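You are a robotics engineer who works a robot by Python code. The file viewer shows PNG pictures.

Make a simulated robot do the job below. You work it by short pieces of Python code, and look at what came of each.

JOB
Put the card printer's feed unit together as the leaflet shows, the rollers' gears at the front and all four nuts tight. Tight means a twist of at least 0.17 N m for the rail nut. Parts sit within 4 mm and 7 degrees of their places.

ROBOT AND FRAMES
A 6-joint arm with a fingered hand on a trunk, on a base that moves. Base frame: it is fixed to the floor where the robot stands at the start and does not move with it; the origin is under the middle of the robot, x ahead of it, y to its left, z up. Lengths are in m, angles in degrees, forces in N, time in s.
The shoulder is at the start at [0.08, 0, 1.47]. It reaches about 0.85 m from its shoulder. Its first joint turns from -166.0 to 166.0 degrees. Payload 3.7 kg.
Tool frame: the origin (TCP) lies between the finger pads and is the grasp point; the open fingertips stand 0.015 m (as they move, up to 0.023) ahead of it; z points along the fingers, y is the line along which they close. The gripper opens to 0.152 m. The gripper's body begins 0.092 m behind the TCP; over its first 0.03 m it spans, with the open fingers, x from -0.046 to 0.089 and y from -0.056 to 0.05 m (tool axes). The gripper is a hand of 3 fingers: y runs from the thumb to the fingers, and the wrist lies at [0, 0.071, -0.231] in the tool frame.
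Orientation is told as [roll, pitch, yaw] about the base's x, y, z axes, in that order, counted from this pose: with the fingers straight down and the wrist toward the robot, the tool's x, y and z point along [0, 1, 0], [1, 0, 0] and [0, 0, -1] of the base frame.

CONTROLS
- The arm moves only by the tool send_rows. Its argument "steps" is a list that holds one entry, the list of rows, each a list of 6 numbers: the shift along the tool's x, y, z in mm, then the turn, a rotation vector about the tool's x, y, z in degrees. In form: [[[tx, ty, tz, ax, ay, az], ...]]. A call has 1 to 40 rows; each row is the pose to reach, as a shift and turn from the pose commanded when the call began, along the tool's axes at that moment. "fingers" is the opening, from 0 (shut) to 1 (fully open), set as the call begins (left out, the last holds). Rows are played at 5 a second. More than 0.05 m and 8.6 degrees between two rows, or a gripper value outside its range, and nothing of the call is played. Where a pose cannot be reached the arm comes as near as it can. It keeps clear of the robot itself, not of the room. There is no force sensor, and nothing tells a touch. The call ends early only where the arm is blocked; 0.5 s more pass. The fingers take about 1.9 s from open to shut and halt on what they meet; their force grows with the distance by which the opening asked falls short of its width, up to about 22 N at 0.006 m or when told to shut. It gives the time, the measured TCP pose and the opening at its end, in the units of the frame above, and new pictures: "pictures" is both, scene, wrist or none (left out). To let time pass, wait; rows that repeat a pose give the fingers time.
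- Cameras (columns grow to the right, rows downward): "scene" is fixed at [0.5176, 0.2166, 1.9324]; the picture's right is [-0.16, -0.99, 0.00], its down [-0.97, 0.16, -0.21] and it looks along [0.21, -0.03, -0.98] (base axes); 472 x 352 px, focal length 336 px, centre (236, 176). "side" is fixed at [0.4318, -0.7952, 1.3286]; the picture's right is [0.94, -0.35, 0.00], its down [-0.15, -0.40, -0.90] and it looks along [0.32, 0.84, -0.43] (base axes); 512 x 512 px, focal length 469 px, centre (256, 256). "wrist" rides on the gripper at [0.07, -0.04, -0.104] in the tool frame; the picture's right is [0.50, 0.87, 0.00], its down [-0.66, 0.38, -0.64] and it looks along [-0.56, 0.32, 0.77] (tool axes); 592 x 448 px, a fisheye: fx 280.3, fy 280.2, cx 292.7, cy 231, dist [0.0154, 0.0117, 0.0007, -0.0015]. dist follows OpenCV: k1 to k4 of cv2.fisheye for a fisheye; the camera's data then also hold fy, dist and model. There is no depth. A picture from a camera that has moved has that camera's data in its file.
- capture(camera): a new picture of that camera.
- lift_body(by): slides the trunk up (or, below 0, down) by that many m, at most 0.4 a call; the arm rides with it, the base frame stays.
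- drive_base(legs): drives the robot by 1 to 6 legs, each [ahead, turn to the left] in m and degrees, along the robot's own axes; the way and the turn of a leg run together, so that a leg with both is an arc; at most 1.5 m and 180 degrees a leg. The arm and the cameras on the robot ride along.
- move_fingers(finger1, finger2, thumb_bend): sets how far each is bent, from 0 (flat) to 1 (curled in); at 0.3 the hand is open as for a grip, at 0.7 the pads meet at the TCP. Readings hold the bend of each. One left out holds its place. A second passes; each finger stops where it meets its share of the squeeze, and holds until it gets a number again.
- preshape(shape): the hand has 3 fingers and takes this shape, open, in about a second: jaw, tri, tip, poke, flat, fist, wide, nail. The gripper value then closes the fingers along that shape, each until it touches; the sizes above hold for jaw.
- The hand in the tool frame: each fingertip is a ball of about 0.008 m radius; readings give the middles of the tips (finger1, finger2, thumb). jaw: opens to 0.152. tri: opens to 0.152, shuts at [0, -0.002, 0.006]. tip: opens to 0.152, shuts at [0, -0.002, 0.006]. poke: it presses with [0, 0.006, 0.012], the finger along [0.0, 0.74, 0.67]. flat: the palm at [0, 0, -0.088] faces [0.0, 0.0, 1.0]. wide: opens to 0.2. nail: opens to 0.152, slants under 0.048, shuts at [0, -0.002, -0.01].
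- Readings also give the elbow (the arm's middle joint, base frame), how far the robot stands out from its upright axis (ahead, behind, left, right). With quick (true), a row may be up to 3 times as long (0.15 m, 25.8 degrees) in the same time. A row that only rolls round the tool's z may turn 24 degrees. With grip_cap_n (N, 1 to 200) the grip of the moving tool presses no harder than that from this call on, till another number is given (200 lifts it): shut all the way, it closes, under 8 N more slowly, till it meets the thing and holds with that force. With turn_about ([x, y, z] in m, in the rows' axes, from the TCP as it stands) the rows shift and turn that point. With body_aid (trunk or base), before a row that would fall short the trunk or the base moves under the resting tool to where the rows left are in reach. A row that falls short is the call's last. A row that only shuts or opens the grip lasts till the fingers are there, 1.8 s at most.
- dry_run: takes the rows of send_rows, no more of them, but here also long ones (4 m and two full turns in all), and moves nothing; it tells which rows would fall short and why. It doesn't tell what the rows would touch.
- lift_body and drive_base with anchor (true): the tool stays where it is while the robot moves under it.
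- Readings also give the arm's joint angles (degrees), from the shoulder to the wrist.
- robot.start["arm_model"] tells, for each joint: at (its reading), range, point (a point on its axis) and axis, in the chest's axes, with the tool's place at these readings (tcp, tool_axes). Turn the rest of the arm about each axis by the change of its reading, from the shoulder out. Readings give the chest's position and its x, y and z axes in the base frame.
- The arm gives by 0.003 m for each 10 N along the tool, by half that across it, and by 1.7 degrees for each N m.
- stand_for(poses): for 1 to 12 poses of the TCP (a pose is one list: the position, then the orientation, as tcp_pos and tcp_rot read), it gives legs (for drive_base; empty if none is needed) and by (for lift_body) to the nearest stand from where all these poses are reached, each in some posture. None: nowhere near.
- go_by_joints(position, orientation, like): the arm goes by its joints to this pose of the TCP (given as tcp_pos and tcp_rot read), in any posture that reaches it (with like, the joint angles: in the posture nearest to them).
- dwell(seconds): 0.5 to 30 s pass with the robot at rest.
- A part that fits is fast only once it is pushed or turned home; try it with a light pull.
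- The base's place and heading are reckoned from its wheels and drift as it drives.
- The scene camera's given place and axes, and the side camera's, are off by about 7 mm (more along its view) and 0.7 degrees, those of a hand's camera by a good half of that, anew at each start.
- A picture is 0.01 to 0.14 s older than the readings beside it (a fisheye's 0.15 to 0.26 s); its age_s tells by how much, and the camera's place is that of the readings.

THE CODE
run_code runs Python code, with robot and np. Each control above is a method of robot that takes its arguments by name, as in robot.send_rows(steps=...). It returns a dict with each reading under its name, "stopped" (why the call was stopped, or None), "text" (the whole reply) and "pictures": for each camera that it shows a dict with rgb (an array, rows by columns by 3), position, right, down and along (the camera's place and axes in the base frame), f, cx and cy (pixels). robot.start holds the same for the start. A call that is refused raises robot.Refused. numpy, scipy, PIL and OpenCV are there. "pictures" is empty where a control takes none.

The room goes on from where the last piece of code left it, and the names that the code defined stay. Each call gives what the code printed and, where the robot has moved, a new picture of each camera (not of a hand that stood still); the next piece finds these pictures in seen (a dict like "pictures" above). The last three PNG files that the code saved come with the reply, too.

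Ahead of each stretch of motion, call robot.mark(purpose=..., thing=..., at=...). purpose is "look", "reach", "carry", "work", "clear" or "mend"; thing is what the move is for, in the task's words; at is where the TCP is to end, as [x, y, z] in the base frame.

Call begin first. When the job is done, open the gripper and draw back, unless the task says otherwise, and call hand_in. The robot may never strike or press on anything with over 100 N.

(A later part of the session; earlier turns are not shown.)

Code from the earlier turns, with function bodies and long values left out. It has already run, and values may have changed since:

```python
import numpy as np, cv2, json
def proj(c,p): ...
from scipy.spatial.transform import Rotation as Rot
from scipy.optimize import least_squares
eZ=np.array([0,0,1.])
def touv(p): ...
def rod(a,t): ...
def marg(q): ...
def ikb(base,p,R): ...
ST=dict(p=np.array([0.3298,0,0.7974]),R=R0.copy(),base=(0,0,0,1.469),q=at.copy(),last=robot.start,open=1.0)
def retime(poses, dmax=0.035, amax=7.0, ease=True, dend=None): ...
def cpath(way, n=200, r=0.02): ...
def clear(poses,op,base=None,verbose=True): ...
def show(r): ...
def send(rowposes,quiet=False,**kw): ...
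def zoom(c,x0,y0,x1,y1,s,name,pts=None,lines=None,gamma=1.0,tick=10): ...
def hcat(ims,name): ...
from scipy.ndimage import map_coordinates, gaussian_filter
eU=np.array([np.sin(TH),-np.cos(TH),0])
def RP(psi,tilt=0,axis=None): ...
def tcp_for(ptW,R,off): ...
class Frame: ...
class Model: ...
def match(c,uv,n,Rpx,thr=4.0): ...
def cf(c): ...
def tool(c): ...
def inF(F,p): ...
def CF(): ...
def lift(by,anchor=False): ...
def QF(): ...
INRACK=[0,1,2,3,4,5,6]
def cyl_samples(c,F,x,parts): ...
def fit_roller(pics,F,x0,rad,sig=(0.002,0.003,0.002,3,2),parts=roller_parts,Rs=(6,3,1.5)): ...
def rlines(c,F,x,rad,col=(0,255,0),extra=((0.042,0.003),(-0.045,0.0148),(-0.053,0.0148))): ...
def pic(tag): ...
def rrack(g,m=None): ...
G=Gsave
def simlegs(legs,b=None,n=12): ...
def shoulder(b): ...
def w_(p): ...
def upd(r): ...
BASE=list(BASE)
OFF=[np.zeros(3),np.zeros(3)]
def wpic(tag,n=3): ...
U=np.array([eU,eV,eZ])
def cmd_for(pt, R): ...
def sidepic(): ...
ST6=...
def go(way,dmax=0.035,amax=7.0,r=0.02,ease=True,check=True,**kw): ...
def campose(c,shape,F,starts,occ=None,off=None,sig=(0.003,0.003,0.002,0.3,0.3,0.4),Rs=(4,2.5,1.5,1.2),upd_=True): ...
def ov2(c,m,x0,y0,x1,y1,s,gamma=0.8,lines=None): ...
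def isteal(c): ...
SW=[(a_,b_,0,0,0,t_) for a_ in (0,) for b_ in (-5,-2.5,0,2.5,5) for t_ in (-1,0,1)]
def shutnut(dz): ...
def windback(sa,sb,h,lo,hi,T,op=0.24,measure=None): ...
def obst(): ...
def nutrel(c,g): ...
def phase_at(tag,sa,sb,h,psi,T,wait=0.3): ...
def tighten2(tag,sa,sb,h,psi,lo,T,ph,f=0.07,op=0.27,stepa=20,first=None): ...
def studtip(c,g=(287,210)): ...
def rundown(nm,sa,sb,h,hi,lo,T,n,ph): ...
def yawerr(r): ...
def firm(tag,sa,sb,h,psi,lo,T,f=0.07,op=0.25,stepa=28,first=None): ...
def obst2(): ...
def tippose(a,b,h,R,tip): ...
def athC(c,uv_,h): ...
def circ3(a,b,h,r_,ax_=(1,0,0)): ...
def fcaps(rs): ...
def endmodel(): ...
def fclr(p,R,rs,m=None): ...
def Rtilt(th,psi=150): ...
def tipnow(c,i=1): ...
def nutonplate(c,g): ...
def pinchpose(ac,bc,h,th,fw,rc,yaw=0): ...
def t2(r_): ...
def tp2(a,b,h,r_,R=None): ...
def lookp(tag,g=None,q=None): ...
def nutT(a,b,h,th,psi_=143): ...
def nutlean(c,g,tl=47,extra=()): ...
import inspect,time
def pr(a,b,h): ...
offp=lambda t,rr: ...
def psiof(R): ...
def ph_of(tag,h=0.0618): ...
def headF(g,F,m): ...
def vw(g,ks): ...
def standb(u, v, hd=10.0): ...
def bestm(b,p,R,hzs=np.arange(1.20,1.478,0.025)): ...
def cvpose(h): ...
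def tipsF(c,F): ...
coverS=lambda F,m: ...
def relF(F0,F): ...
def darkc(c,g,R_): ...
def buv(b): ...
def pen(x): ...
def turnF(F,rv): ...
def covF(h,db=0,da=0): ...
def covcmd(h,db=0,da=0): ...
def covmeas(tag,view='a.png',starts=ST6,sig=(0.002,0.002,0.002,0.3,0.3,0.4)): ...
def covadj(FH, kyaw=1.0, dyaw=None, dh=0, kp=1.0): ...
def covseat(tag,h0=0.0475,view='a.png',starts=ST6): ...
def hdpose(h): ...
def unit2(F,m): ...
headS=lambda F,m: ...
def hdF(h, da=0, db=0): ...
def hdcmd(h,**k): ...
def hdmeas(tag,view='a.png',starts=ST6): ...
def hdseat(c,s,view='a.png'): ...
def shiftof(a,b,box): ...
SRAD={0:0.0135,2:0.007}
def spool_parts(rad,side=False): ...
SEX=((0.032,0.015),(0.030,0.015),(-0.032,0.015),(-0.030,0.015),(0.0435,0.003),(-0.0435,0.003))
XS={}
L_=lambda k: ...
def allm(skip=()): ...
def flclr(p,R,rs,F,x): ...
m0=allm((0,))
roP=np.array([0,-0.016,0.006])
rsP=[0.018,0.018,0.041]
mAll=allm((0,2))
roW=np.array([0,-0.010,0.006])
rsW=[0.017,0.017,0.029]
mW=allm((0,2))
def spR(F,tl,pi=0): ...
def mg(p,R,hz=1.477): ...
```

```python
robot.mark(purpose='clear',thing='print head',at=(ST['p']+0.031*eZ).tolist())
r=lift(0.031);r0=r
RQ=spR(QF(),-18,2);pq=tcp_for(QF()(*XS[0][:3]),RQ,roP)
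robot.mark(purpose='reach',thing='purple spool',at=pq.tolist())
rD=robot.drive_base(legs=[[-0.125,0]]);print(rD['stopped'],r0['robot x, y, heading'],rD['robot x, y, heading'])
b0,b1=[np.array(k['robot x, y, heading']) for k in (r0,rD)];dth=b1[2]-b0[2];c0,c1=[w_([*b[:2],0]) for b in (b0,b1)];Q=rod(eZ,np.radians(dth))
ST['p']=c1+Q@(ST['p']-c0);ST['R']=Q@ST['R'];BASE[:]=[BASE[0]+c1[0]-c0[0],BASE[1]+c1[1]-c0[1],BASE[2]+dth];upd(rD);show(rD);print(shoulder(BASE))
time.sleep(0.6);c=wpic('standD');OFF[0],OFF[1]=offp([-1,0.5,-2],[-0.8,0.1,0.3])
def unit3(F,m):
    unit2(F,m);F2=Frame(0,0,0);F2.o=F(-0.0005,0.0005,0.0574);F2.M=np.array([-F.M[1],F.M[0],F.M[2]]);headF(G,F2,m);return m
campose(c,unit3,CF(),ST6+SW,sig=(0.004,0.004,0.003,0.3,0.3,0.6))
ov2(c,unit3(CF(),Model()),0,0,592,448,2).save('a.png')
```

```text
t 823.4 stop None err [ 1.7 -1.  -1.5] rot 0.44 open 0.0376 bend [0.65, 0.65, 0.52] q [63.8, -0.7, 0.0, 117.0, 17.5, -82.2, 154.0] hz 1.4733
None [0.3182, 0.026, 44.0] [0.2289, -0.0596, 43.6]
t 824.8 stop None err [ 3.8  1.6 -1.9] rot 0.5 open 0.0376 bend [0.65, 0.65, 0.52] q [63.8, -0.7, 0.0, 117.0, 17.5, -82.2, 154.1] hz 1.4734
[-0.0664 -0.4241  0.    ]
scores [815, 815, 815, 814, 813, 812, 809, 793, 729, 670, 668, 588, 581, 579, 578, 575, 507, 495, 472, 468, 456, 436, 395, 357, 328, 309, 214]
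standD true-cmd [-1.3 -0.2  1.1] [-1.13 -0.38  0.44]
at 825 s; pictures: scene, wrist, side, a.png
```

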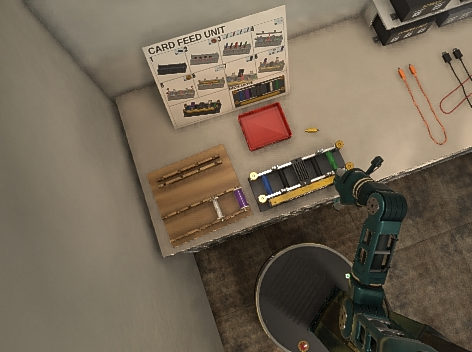

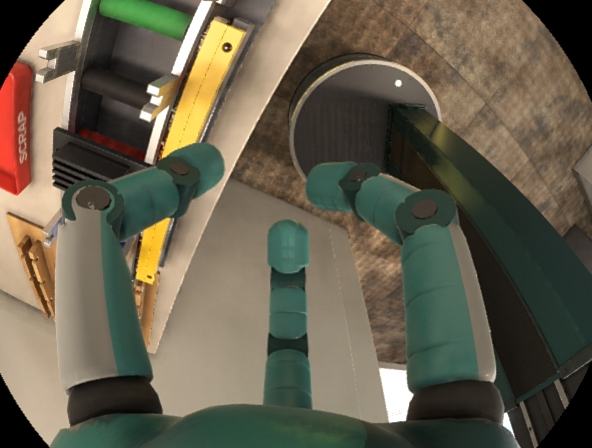

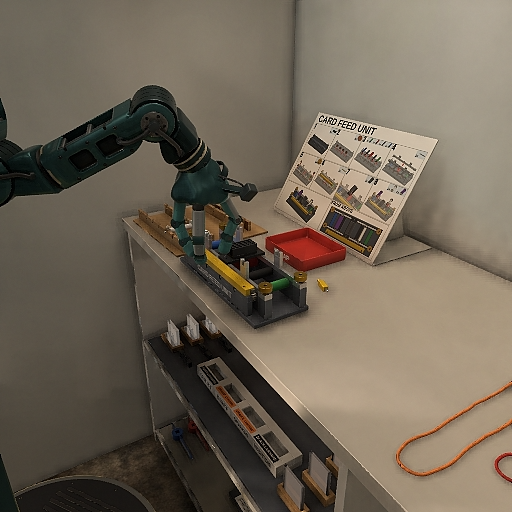

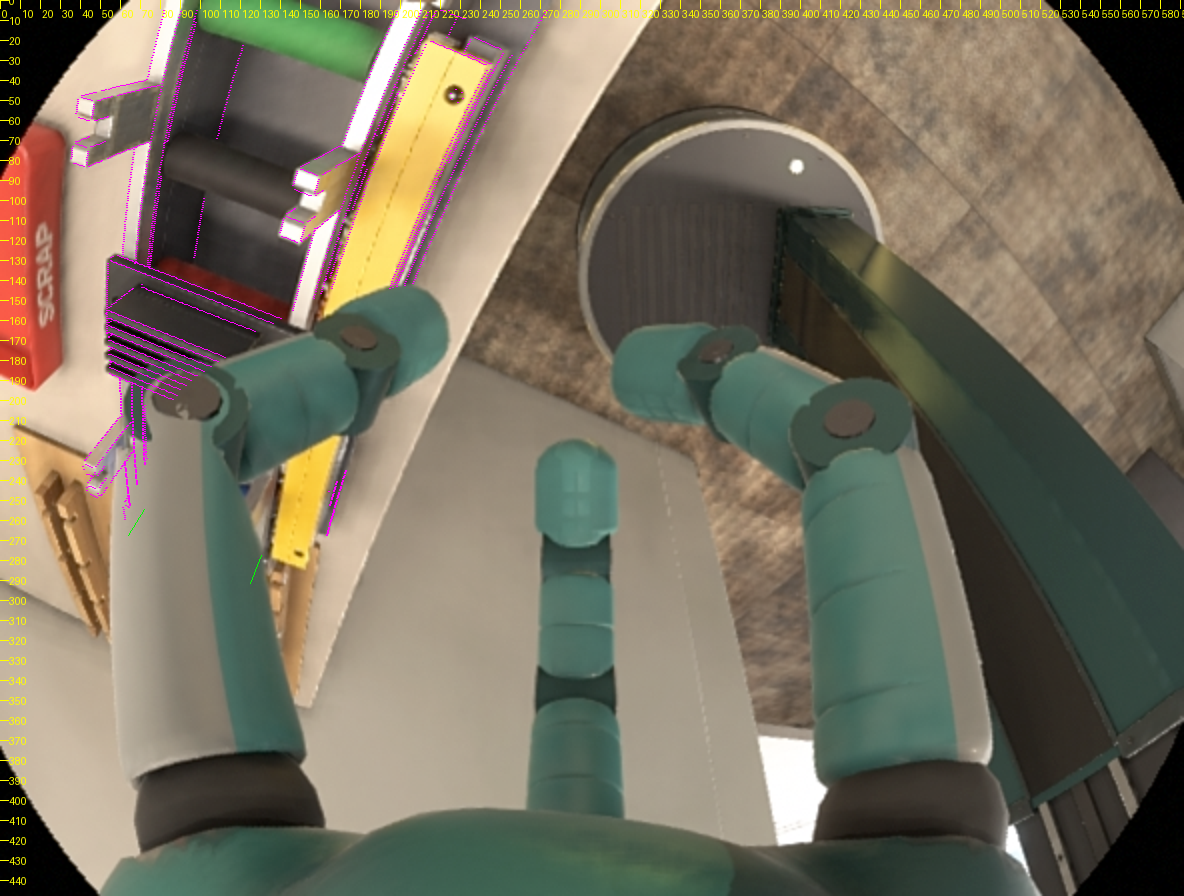

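```python
def rsnow(): return np.hypot(*np.array(ST['last']['fingertips'])[:,:2].T).tolist()
def pathclr(rows,rs,m): return np.min([fclr(p+OFF[0],R,rs,m) for p,R in rows],0)
OFF[0],OFF[1]=offp([-1,0,-1.5],[-0.6,0,0.2])
def sppose(F,x,R,ro,dh=0,da=0): return cmd_for(tcp_for(F(x[0]+da,x[1],x[2]+dh),R,ro),R)
way=[sppose(QF(),XS[0],RQ,roP,0.100,-0.008),sppose(QF(),XS[0],RQ,roP,0.032,-0.002)]
path=cpath([(ST['p'],ST['R'])]+way,r=0.025);rows=retime(path,np.array([0.04 if touv(p)[2]>0.10 else 0.018 for p,R in path[1:]]),8);print(len(rows),rsnow(),pathclr(path[::4],rsnow(),allm()));qs=clear(rows,0.3);assert min(marg(q) for q in qs)>2 and pathclr(path[::4],rsnow(),allm()).min()>3
r=send(rows,grip_cap_n=10)
def rackS(F,m):
    F0=CF();unit3(F,m);mr=rrack(G)
    mv=lambda P_:F.o+((P_-F0.o)@F0.M.T)@F.M
    for e in mr.E: m.E.append((mv(e[0]),mv(e[1])))
    return m
def splook(tag,j,F,x0,starts=ST6,view='a.png',sig=(0.002,0.003,0.002,1,1),shape=None,**kw):
    time.sleep(0.7);c=wpic(tag);s=sidepic();occ=Model();occ.box(F,x0[0]-0.015,x0[0]+0.015,-0.033,0.033,x0[2]-0.015,x0[2]+0.012)
    campose(c,shape or rackS,CF(),starts,occ=occ,sig=(0.002,0.002,0.002,0.3,0.3,0.4))
    x=fit_roller([c,s],F,x0,SRAD[j],sig=sig,parts=spool_parts,Rs=(5,2.5,1.5));p_,R_=tool(c);print('axis in tool',(R_.T@(F(*x[:3])-p_)*1000).round(1),'tips',tipsF(c,F))
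    u,v=proj(cf(s),F(*x[:3]))[0].astype(int)
    hcat([ov2(c,(shape or rackS)(CF(),Model()),100,20,480,340,1.9),zoom(c,180,70,360,290,3.2,None,gamma=0.75,lines=rlines(c,F,x,SRAD[j],extra=SEX)),zoom(s,u-32,v-26,u+32,v+26,10,None,gamma=0.7,lines=rlines(s,F,x,SRAD[j],extra=SEX))],view);return c,s,x
c,s,x=splook('pu_low',0,QF(),XS[0],starts=ST6+SW)
```

```text
17 [0.018523768515072734, 0.017823860412379804, 0.04020199000049624] [15.  11.2 11.7]
clear {'bench': 0.041, 'chassis': 0.003, 'rack': -0.001, 'railF': 0.022}
qmin [  16.   -1.    0.   74.   18. -100.  104.] qmax [ 62.  22.   0. 118.  21. -83. 152.] nan 0 maxstep 6.8
t 828.6 stop None err [ 1.3  1.5 -0.8] rot 0.32 open 0.0376 bend [0.65, 0.65, 0.52] q [16.8, 22.4, 0.0, 72.3, 20.9, -87.0, 104.1] hz 1.4742
scores [1003, 995, 901, 901, 898, 898, 889, 867, 840, 812, 770, 767, 665, 642, 634, 631, 630, 566, 561, 545, 506, 503, 492, 488, 422, 421, 353]
pu_low true-cmd [-4.1 -1.8 -2.1] [-0.34 -0.01  0.35]
roller [29.5  1.4 21.8 -1.  -0.5] [73, 37]
axis in tool [  1.3 -22.4  37.5] tips [[49.5, 15.2, 61.3], [49.4, -16.6, 61.6], [2.7, -1.6, 46.8]]
at 829 s; pictures: scene, wrist, side, a.png
```

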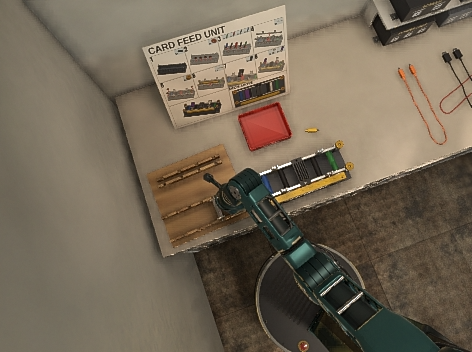

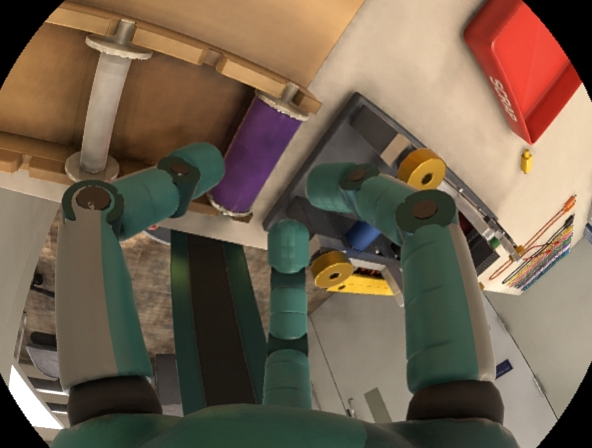

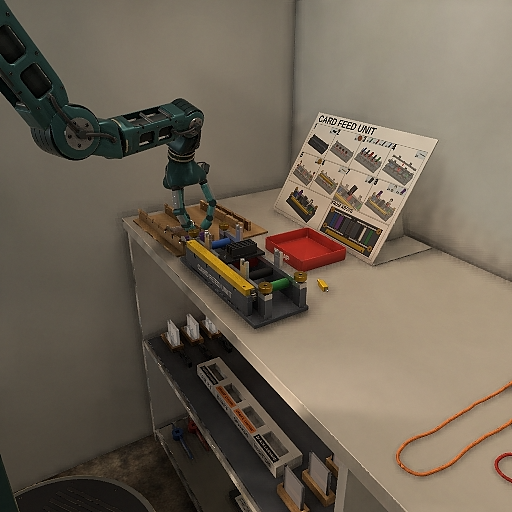

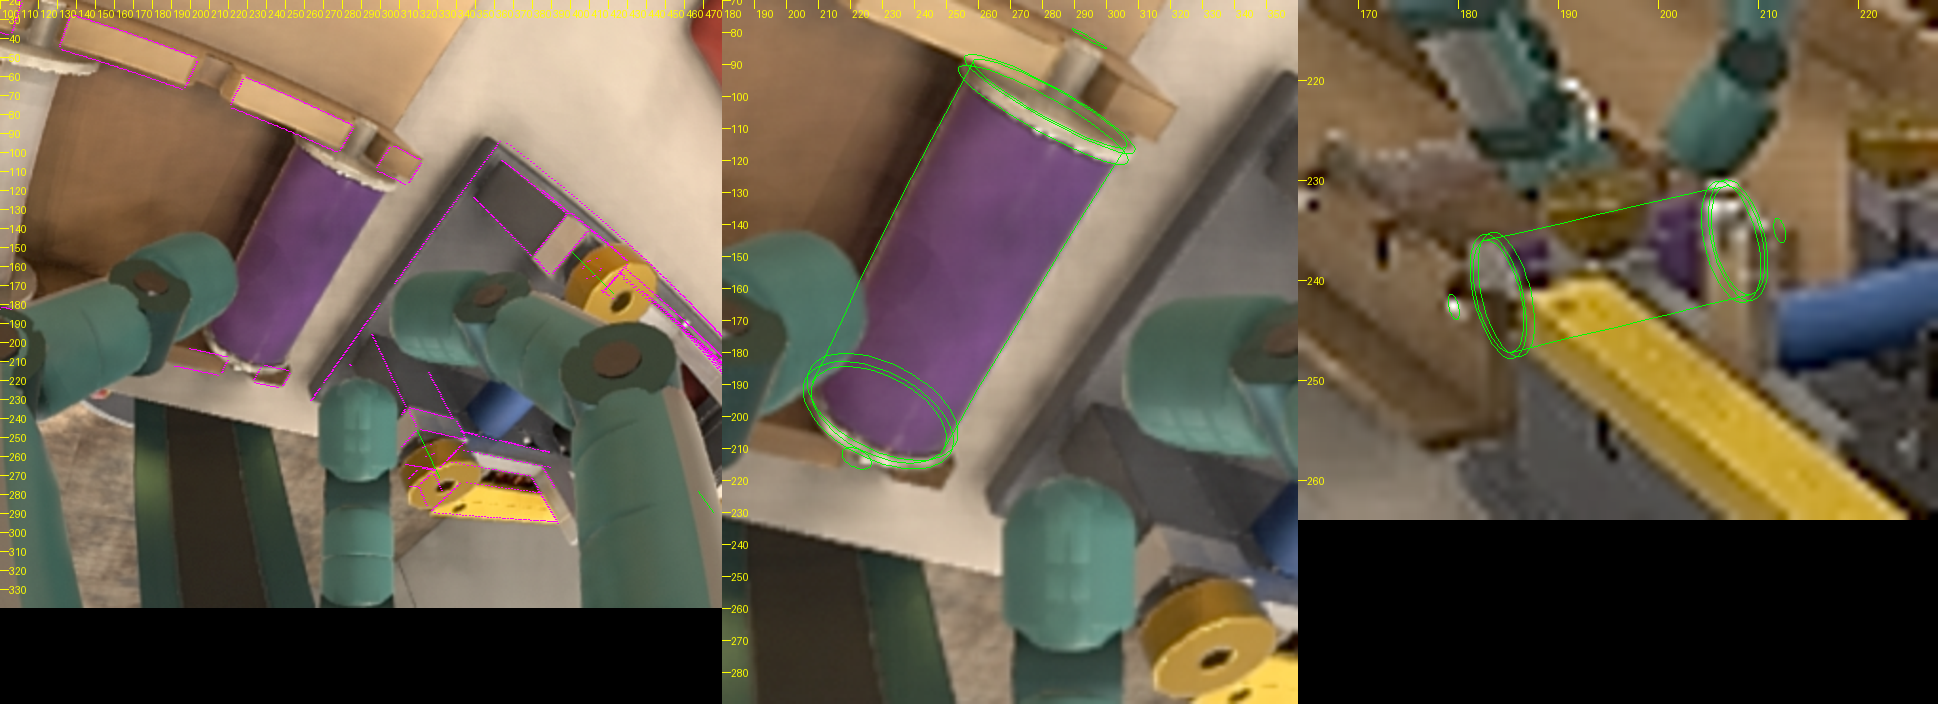

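```python
SRAD[0]=0.013;XS[0]=x;roP=np.array([0,-0.0148,0.0055])
way=[sppose(QF(),x,RQ,roP+[0,-0.001,0.014]),sppose(QF(),x,RQ,roP)]
print(pathclr(way,rsnow(),m0))
r=go(way,dmax=0.010,r=0.006)
c,s,x=splook('pu_down',0,QF(),XS[0])
p_,R_=tool(c);e_=R_.T@(QF()(*x[:3])-p_)-roP;print('err',e_*1000)
if np.abs(e_).max()<0.0022:
    r=robot.move_fingers(finger1=0.705,finger2=0.705,thumb_bend=0.605);upd(r);print(r['bend'],r['fingertips'])
    c,s,x=splook('pu_shut',0,QF(),x,view='b.png')
```

```text
[4.4 4.9 4.5]
t 830.2 stop None err [ 2.3 -0.1 -1.2] rot 0.32 open 0.0376 bend [0.65, 0.65, 0.52] q [17.4, 23.8, 0.0, 63.0, 21.4, -80.1, 100.8] hz 1.4742
scores [1024, 1020, 982, 979, 954, 894, 843, 742, 728, 715, 531, 502]
pu_down true-cmd [-2.8 -1.9 -2.2] [-0.29  0.31  0.4 ]
roller [28.6  3.1 23.7  0.9  0.3] [77, 32]
axis in tool [  2.  -16.2   3.1] tips [[53.4, 17.5, 28.2], [53.2, -14.3, 28.7], [6.5, 0.8, 14.1]]
err [ 2.0203 -1.3877 -2.4146]
at 830 s; pictures: scene, wrist, side, a.png
```

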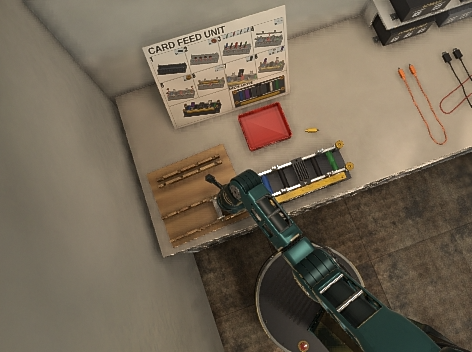

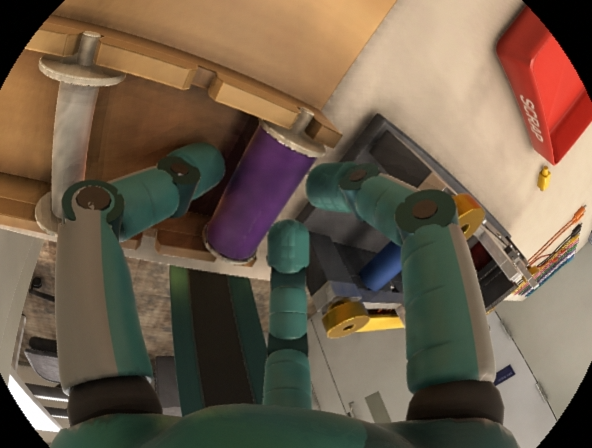

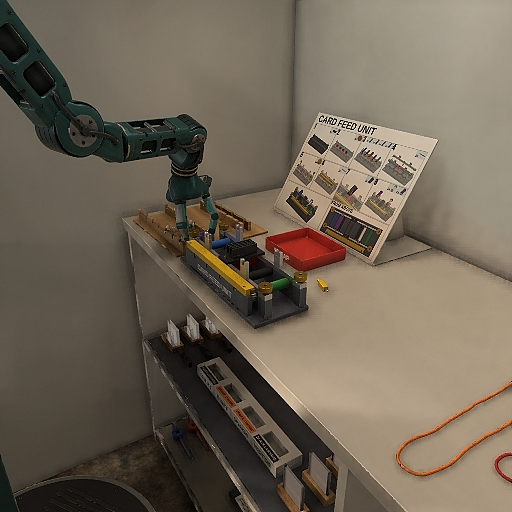

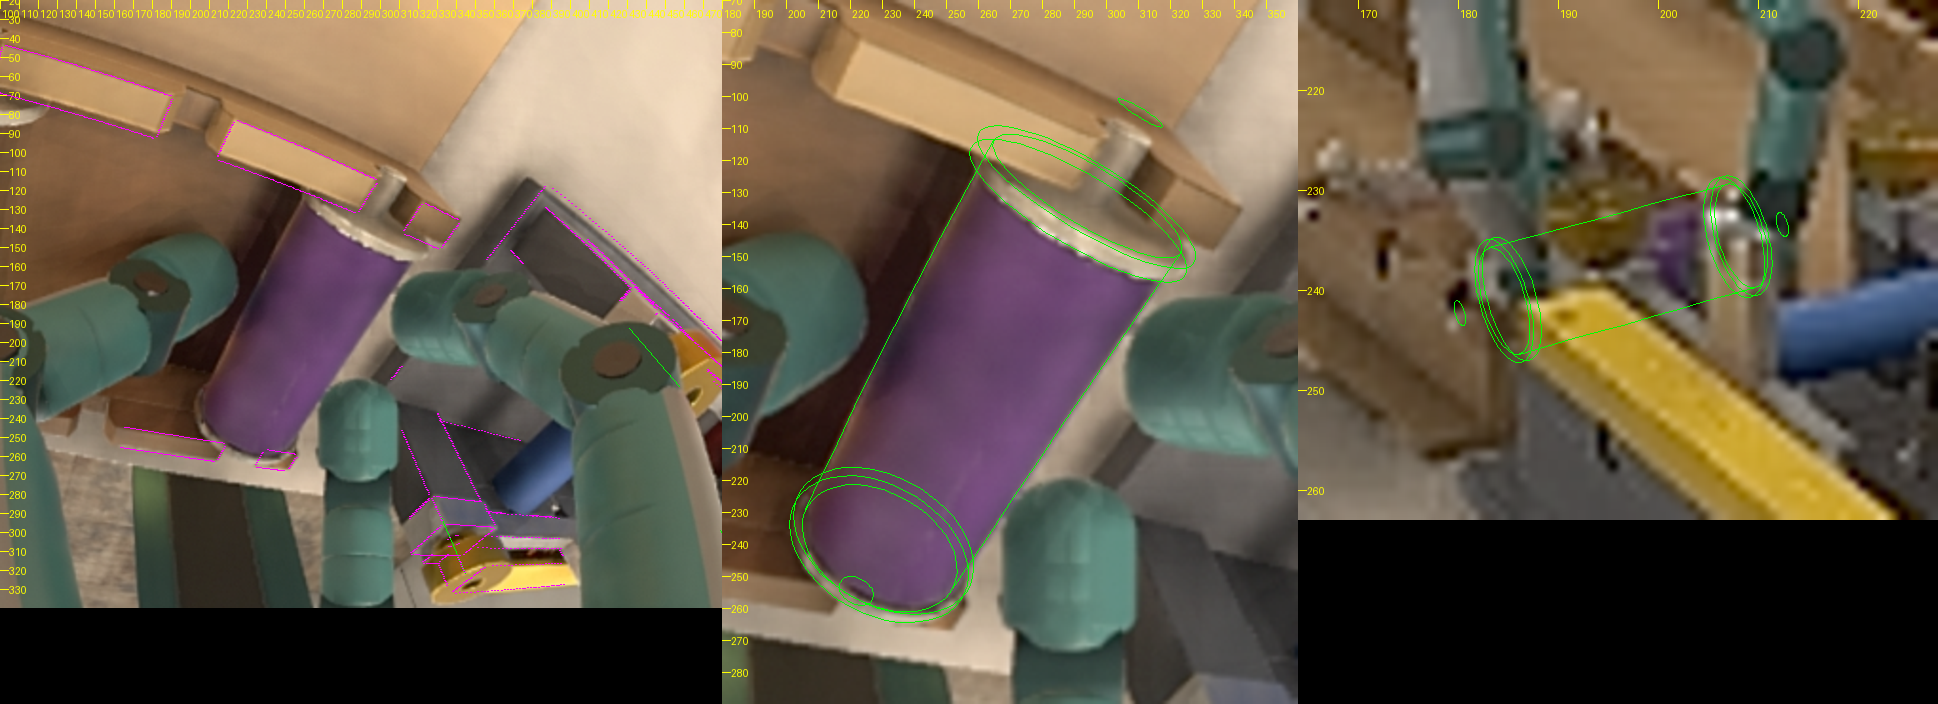

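```python
SP=dict(rf=0.015,bi=0.030,bo=0.032,ra=0.003,be=0.0435)
def spool_parts(rad,side=False,SP=SP):
    if side: return [('sil',-0.027,0.027,rad,14),('arc',0.031,70,SP['rf'],5),('arc',-0.031,70,SP['rf'],5)]
    return [('sil',-0.026,0.026,rad,22),('arc',SP['bi'],65,SP['rf'],15),('arc',-SP['bo'],65,SP['rf'],15),('sil',0.035,0.040,SP['ra'],5),('arc',SP['be'],70,SP['ra'],0)]
def sizefit(pics,F,x0,rad,hfix=0.022):
    y0=np.array([x0[0],x0[1],0,rad,SP['rf'],SP['bi'],SP['ra']])*[1e3,1e3,1,1e3,1e3,1e3,1e3];y=y0.copy()
    def geo(cc_,y): return cyl_samples(cc_,F,[y[0]*1e-3,y[1]*1e-3,hfix,0,y[2]],spool_parts(y[3]*1e-3,False,dict(rf=y[4]*1e-3,bi=y[5]*1e-3,bo=y[5]*1e-3+0.002,ra=y[6]*1e-3,be=0.043)))
    for Rp in (4,2.5,1.5,1.2):
        Ms=[]
        for c in pics:
            cc_=cf(c);Q,T=geo(cc_,y);uv=proj(cc_,Q);tg=proj(cc_,Q+T*1e-4)-uv;tg/=np.linalg.norm(tg,axis=1,keepdims=True);n=np.stack([-tg[:,1],tg[:,0]],1);q,ok=match(c,uv,n,Rp)
            for s_ in (-2,0,2): qq=q+n*s_;ok&=map_coordinates(isteal(c),[qq[:,1]-.5,qq[:,0]-.5],order=1)<0.3
            Ms.append((cc_,q,n,ok))
        y=least_squares(lambda y:np.r_[np.concatenate([((proj(cc_,geo(cc_,y)[0])-q)*n).sum(1)[ok]/0.4 for cc_,q,n,ok in Ms]),(y-y0)/[3,3,0.5,1,1,1.5,0.4]],y,loss='cauchy').x
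    print(y.round(2),[int(m[3].sum()) for m in Ms]);return y
yP=sizefit([pic('pu_low'),pic('pu_down')],QF(),[0.0297,0.001],0.0133)
yW=sizefit([pic('pu_low'),pic('pu_down')],QF(),[-0.0503,0.000],0.0068)
ims=[]
for y,box in ((yP,(180,90,350,280)),(yW,(10,15,180,250))):
    ex=[(sb*b_*1e-3,y[4]*1e-3) for sb in (-1,1) for b_ in (y[5],y[5]+2)]+[(0.0425,y[6]*1e-3)]
    ims.append(zoom(c,*box,4,None,gamma=0.75,lines=rlines(c,QF(),[y[0]*1e-3,y[1]*1e-3,0.022,0,y[2]],y[3]*1e-3,extra=ex)[2:]))
hcat(ims,'a.png')
```

```text
[29.49  1.05  0.07 13.35 14.15 30.57  3.21] [77, 77]
[-50.21   0.34  -0.16   6.99  14.58  30.61   2.96] [82, 70]
at 830 s; pictures: a.png
```

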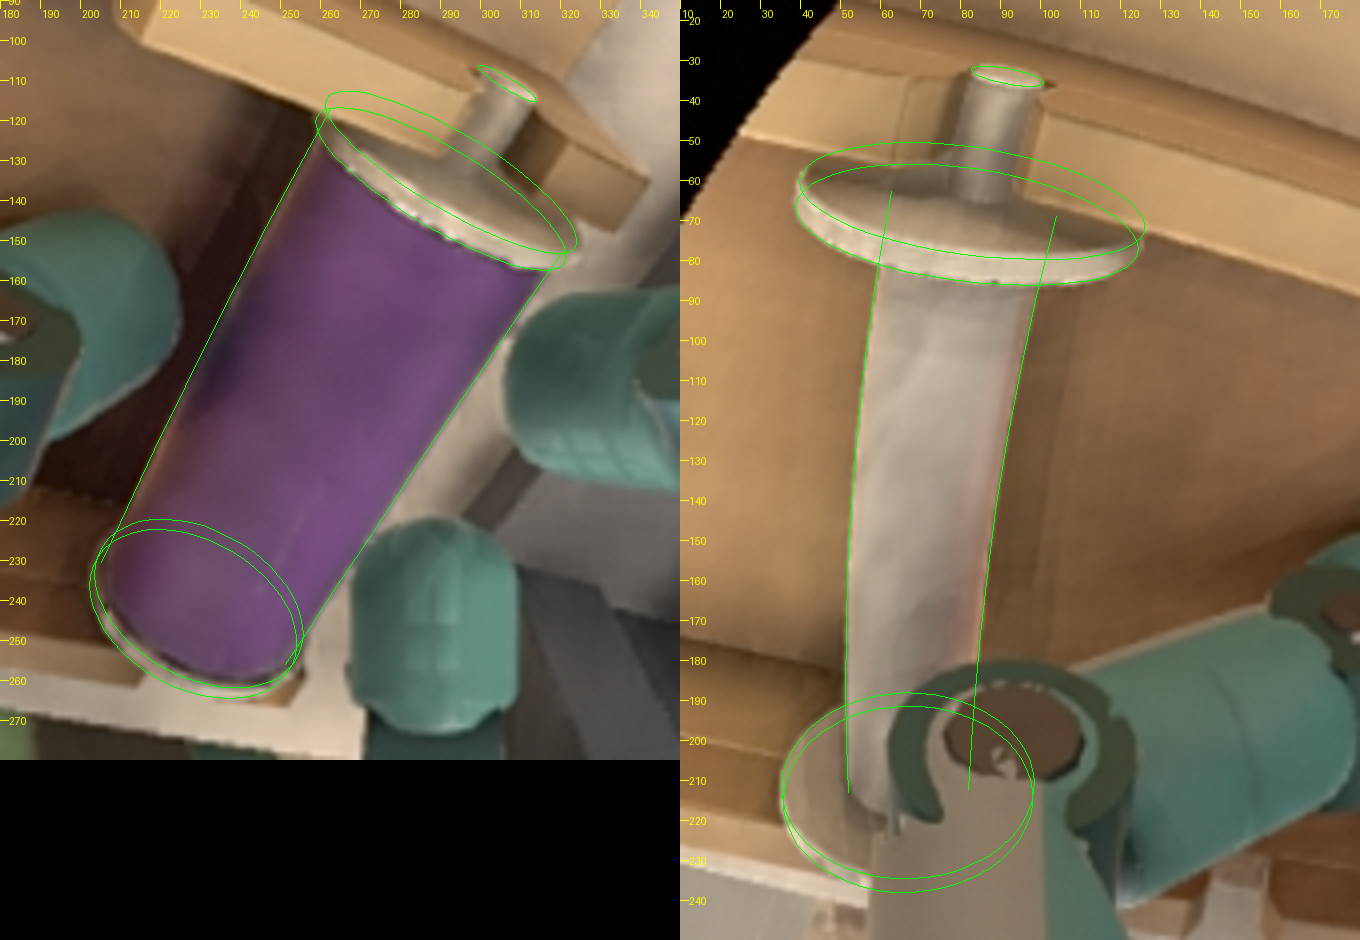

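```python
SP.update(rf=0.0144,bi=0.0306,bo=0.0326,ra=0.0031);SRAD[0]=0.01335;SRAD[2]=0.007
SEX=tuple((sb*b_,SP['rf']) for sb in (-1,1) for b_ in (SP['bi'],SP['bo']))+((0.0425,0.003),(-0.0425,0.003))
XS[0]=np.array([0.0295,0.00105,0.022,0,0.07]);XS[2]=np.array([-0.0502,0.0003,0.022,0,-0.1])
p_,R_=tool(c);e_=R_.T@(QF()(*XS[0][:3])-p_);print('axis in tool',e_*1000)
assert np.abs(e_-roP).max()<0.002
r=robot.move_fingers(finger1=0.705,finger2=0.705,thumb_bend=0.605);upd(r);print(r['bend'],r['fingertips'])
c,s,x=splook('pu_shut',0,QF(),XS[0])
```

```text
axis in tool [ -0.1316 -15.8446   4.8925]
[0.67, 0.67, 0.59] [[0.0119, 0.0067, 0.0073], [-0.011, 0.0052, 0.008], [0.0007, -0.0314, 0.0071]]
scores [1020, 963, 942, 921, 918, 860, 837, 745, 666, 653, 405, 404]
pu_shut true-cmd [-4.8 -2.3 -1.8] [-0.3   0.44  0.45]
roller [29.7  1.3 22.   0.2  0.2] [59, 34]
axis in tool [  0.4 -13.8   6. ] tips [[49.5, 12.8, 27.4], [48.5, -10.0, 25.4], [13.2, 1.6, 15.7]]
at 831 s; pictures: scene, wrist, side, a.png
```

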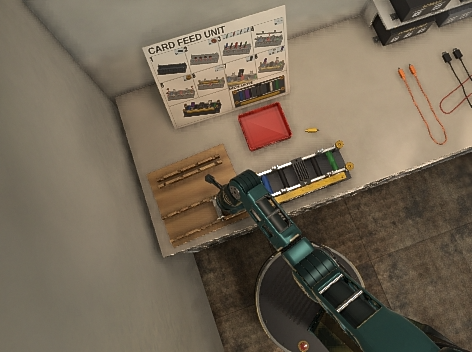

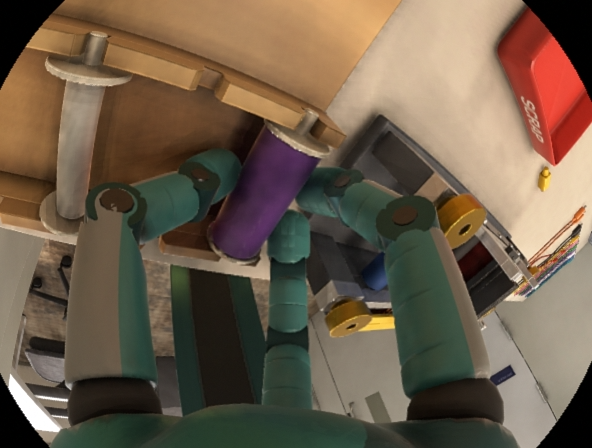

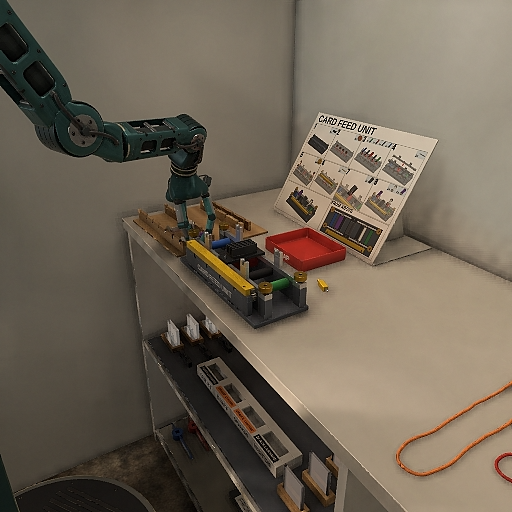

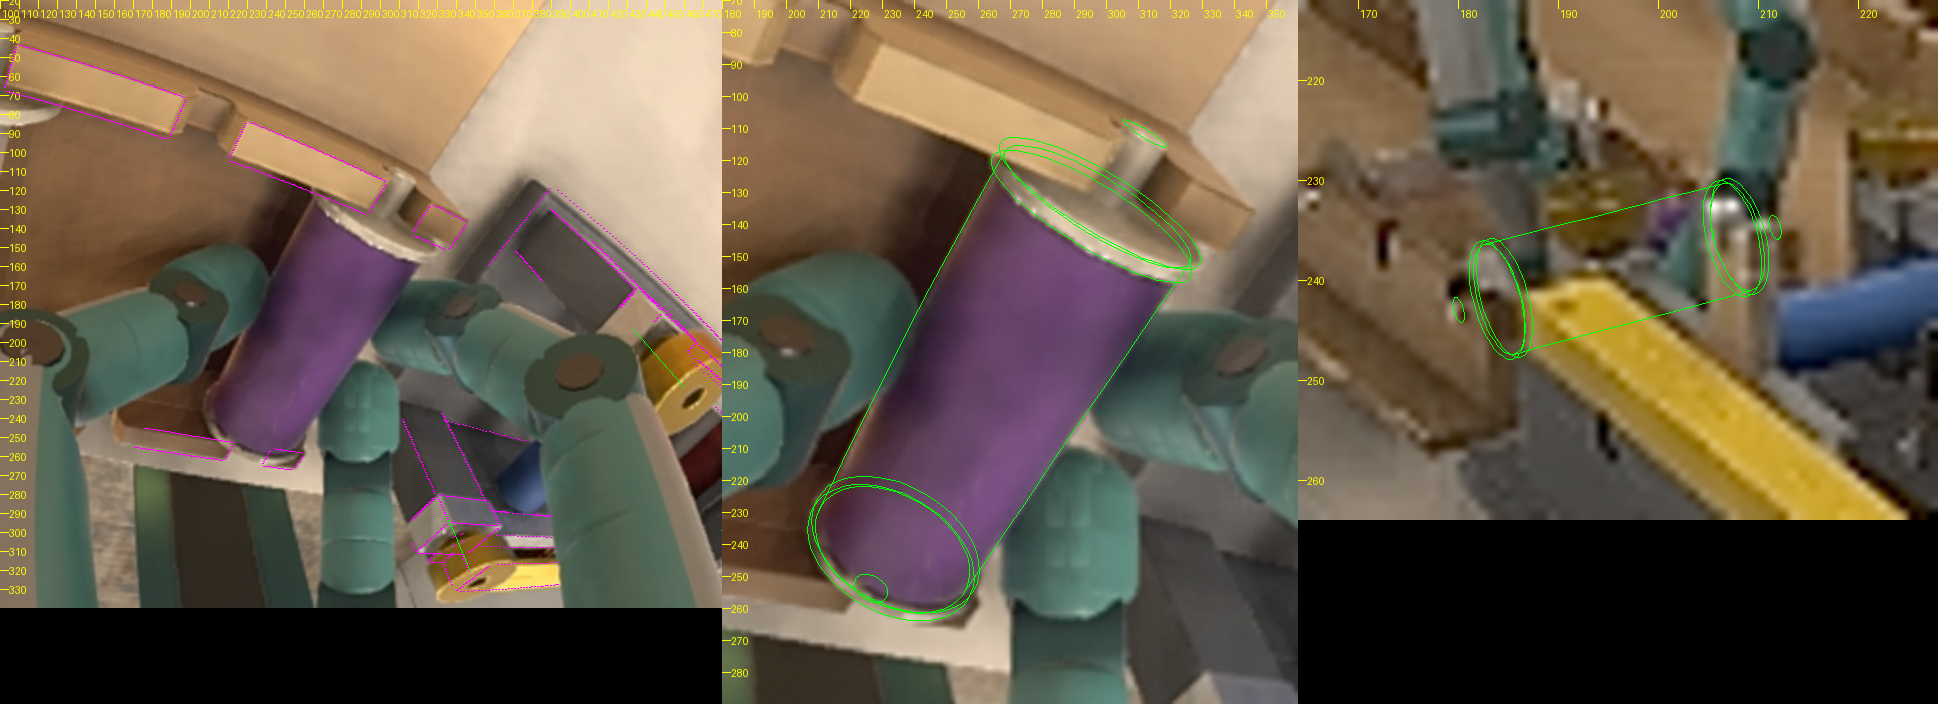

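```python
p_,R_=tool(c);Ro=R_.T@(QF()(*x[:3])-p_)
aP=-0.0752
robot.mark(purpose='carry',thing='purple spool',at=tcp_for(CF()(aP,0.0005,0.083),spR(CF(),-14,2),Ro).tolist())
p0_=ST['p'].copy()
r=send([(p0_-eU*0.0012+eZ*h,ST['R']) for h in (0.002,0.006,0.013,0.022,0.030)]);print(r['fingertips']);INRACK.remove(0)
def guess(F,Ro,rot=(0,0)):
    R=Rot.from_rotvec(OFF[1]).as_matrix()@ST['R'];return np.r_[inF(F,ST['p']+OFF[0]+R@Ro),rot]
c,s,x=splook('pu_lift',0,QF(),guess(QF(),Ro),sig=(0.002,0.002,0.002,3,3))
```

```text
t 832.9 stop None err [0.7 0.8 0.9] rot 0.36 open 0.0249 bend [0.67, 0.67, 0.59] q [17.2, 22.9, 0.0, 71.2, 21.1, -86.8, 103.6] hz 1.4741
[[0.0119, 0.0067, 0.0073], [-0.011, 0.0052, 0.008], [0.0007, -0.0314, 0.0071]]
scores [954, 947, 946, 945, 941, 930, 877, 864, 602, 580, 517, 506]
pu_lift true-cmd [-3.8 -3.  -2.3] [-0.2   0.34  0.57]
roller [30.5  0.5 51.3 -0.6 -0.2] [55, 25]
axis in tool [  0.2 -13.    6.5] tips [[49.3, 12.2, 56.9], [48.4, -10.6, 55.0], [13.1, 0.9, 45.1]]
at 833 s; pictures: scene, wrist, side, a.png
```

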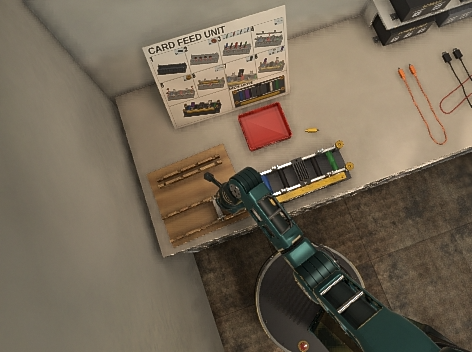

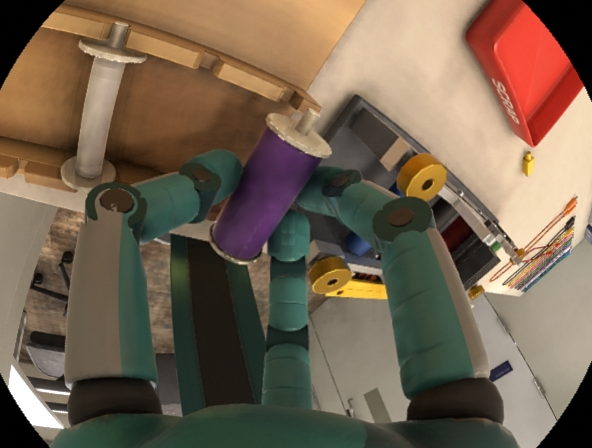

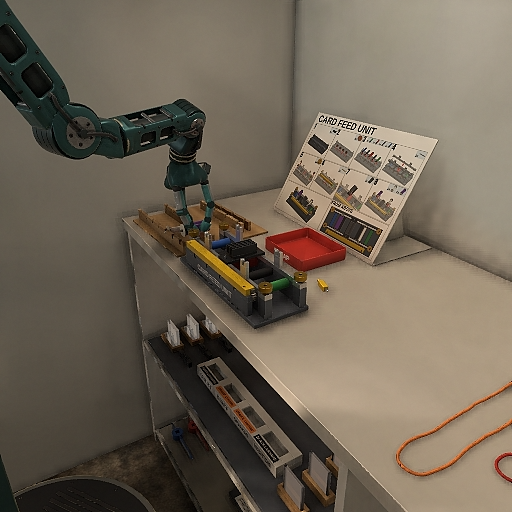

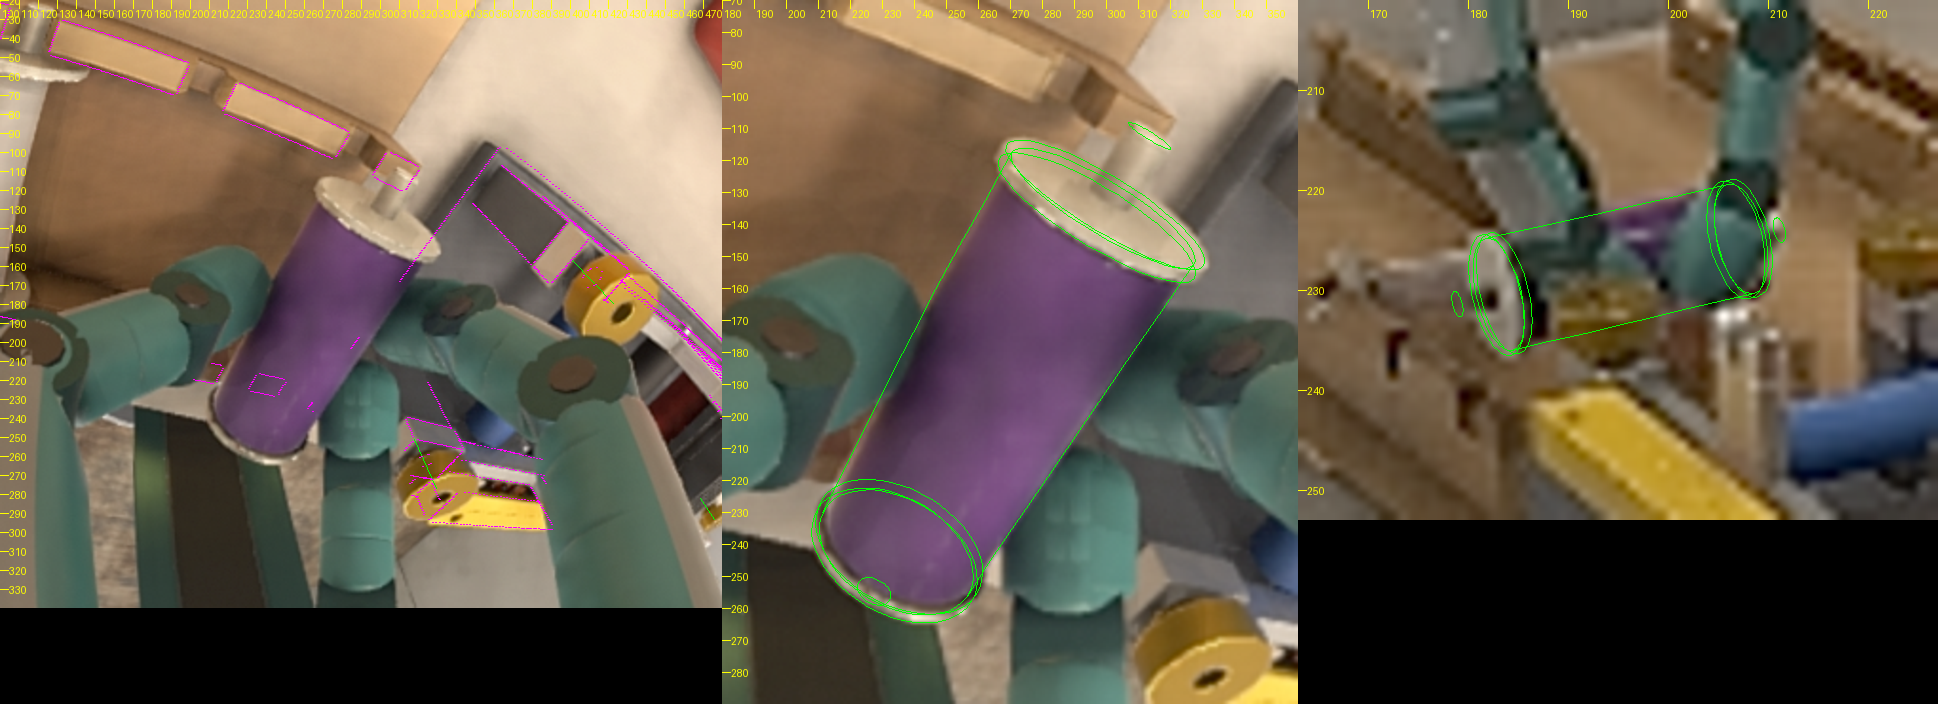

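```python
p_,R_=tool(c);Ro=R_.T@(QF()(*x[:3])-p_)
OFF[0],OFF[1]=offp([-2.5,-2,-2],[-0.3,0.3,0.5])
RP_=spR(CF(),-14,2.4)
def spcmd(a,h,R,b=0.0005): return cmd_for(tcp_for(CF()(a,b,h),R,Ro),R)
way=[(ST['p']+eZ*0.062,ST['R']),spcmd(aP-0.012,0.115,RP_),spcmd(aP,0.109,RP_)]
path=cpath([(ST['p'],ST['R'])]+way,r=0.025);rows=retime(path,0.022,5);print(len(rows),pathclr(path[::4],rsnow(),allm()));qs=clear(rows,0.3);assert min(marg(q) for q in qs)>2 and pathclr(path[::4],rsnow(),allm()).min()>3
r=send(rows)
c,s,x=splook('pu_over',0,CF(),guess(CF(),Ro),sig=(0.002,0.002,0.002,2,2),shape=unit3,starts=ST6+SW)
```

```text
10 [13.6 10.9 28.3]
clear {'bench': 0.049, 'chassis': 0.002, 'rack': 0.007, 'railB': 0.019, 'railF': 0.018}
qmin [  17.   21.    0.   74.   21. -105.   94.] qmax [ 37.  23.   0.  88.  27. -89. 107.] nan 0 maxstep 4.4
t 835.4 stop None err [ 1.3 -0.1 -0.4] rot 0.4 open 0.0249 bend [0.67, 0.67, 0.59] q [36.4, 21.5, 0.0, 85.8, 26.7, -104.7, 94.2] hz 1.4741
scores [1023, 1023, 1019, 1004, 995, 985, 973, 957, 953, 893, 874, 866, 856, 769, 763, 663, 652, 646, 549, 507, 507, 502, 478, 462, 461, 435, 412]
pu_over true-cmd [-4.2 -2.1 -0.8] [-0.28  0.28  0.21]
roller [-76.2   0.9 109.2   1.3   0.6] [61, 17]
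axis in tool [  0.6 -12.5   7.8] tips [[-57.7, 12.1, 114.7], [-58.9, -10.8, 112.7], [-94.7, 1.1, 105.2]]
at 835 s; pictures: scene, wrist, side, a.png
```

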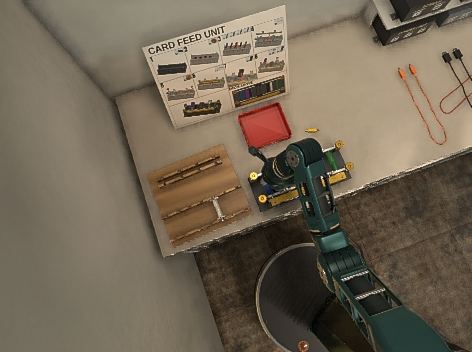

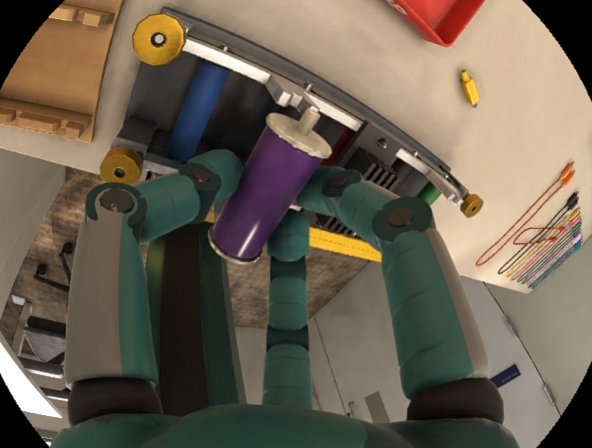

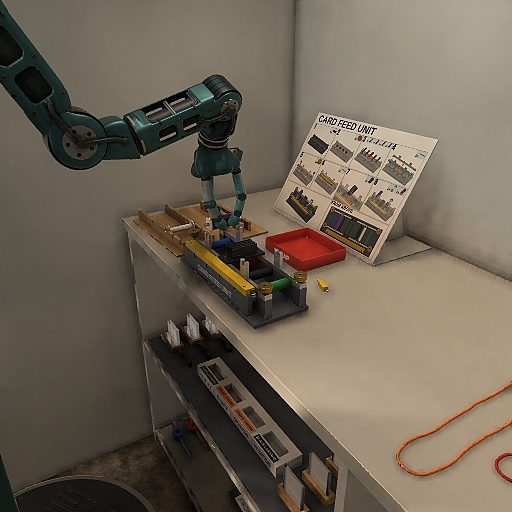

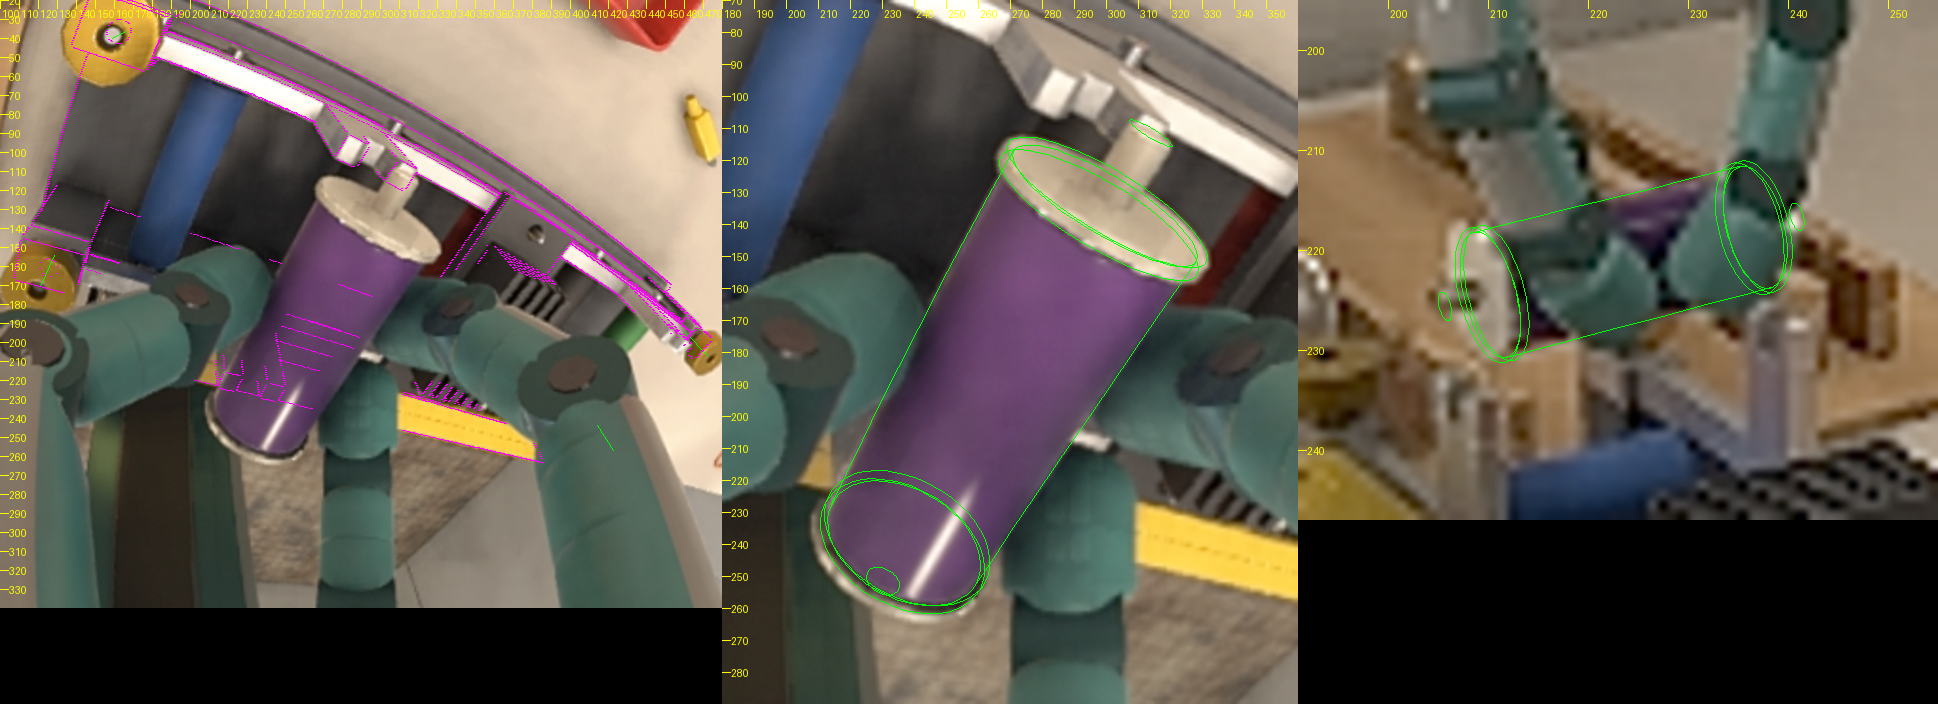

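```python
print(guess(CF(),Ro)*1000)
r=go([spcmd(aP,0.106,RP_),spcmd(aP,0.0955,RP_)],dmax=0.005,r=0.002)
c,s,x=splook('pu_a',0,CF(),guess(CF(),Ro),sig=(0.0007,0.0007,0.0007,0.5,0.5),shape=unit3);print(guess(CF(),Ro)*1000)
```

```text
[-76.9435   0.504  110.2406   0.       0.    ]
t 836.5 stop None err [ 2.4  1.  -1.7] rot 0.33 open 0.0249 bend [0.67, 0.67, 0.59] q [36.5, 21.2, 0.0, 82.9, 26.3, -102.2, 92.1] hz 1.4741
scores [1011, 1005, 1004, 933, 931, 915, 907, 831, 525, 499, 480, 450]
pu_a true-cmd [-4.5 -1.4 -0. ] [-0.13  0.02  0.38]
roller [-75.2   1.   95.8  -0.2  -0.2] [61, 18]
axis in tool [  0.1 -12.9   7. ] tips [[-56.3, 12.9, 100.8], [-57.3, -10.0, 98.7], [-93.1, 1.6, 91.1]]
[-75.3904   1.1531  96.1868   0.       0.    ]
at 837 s; pictures: scene, wrist, side, a.png
```

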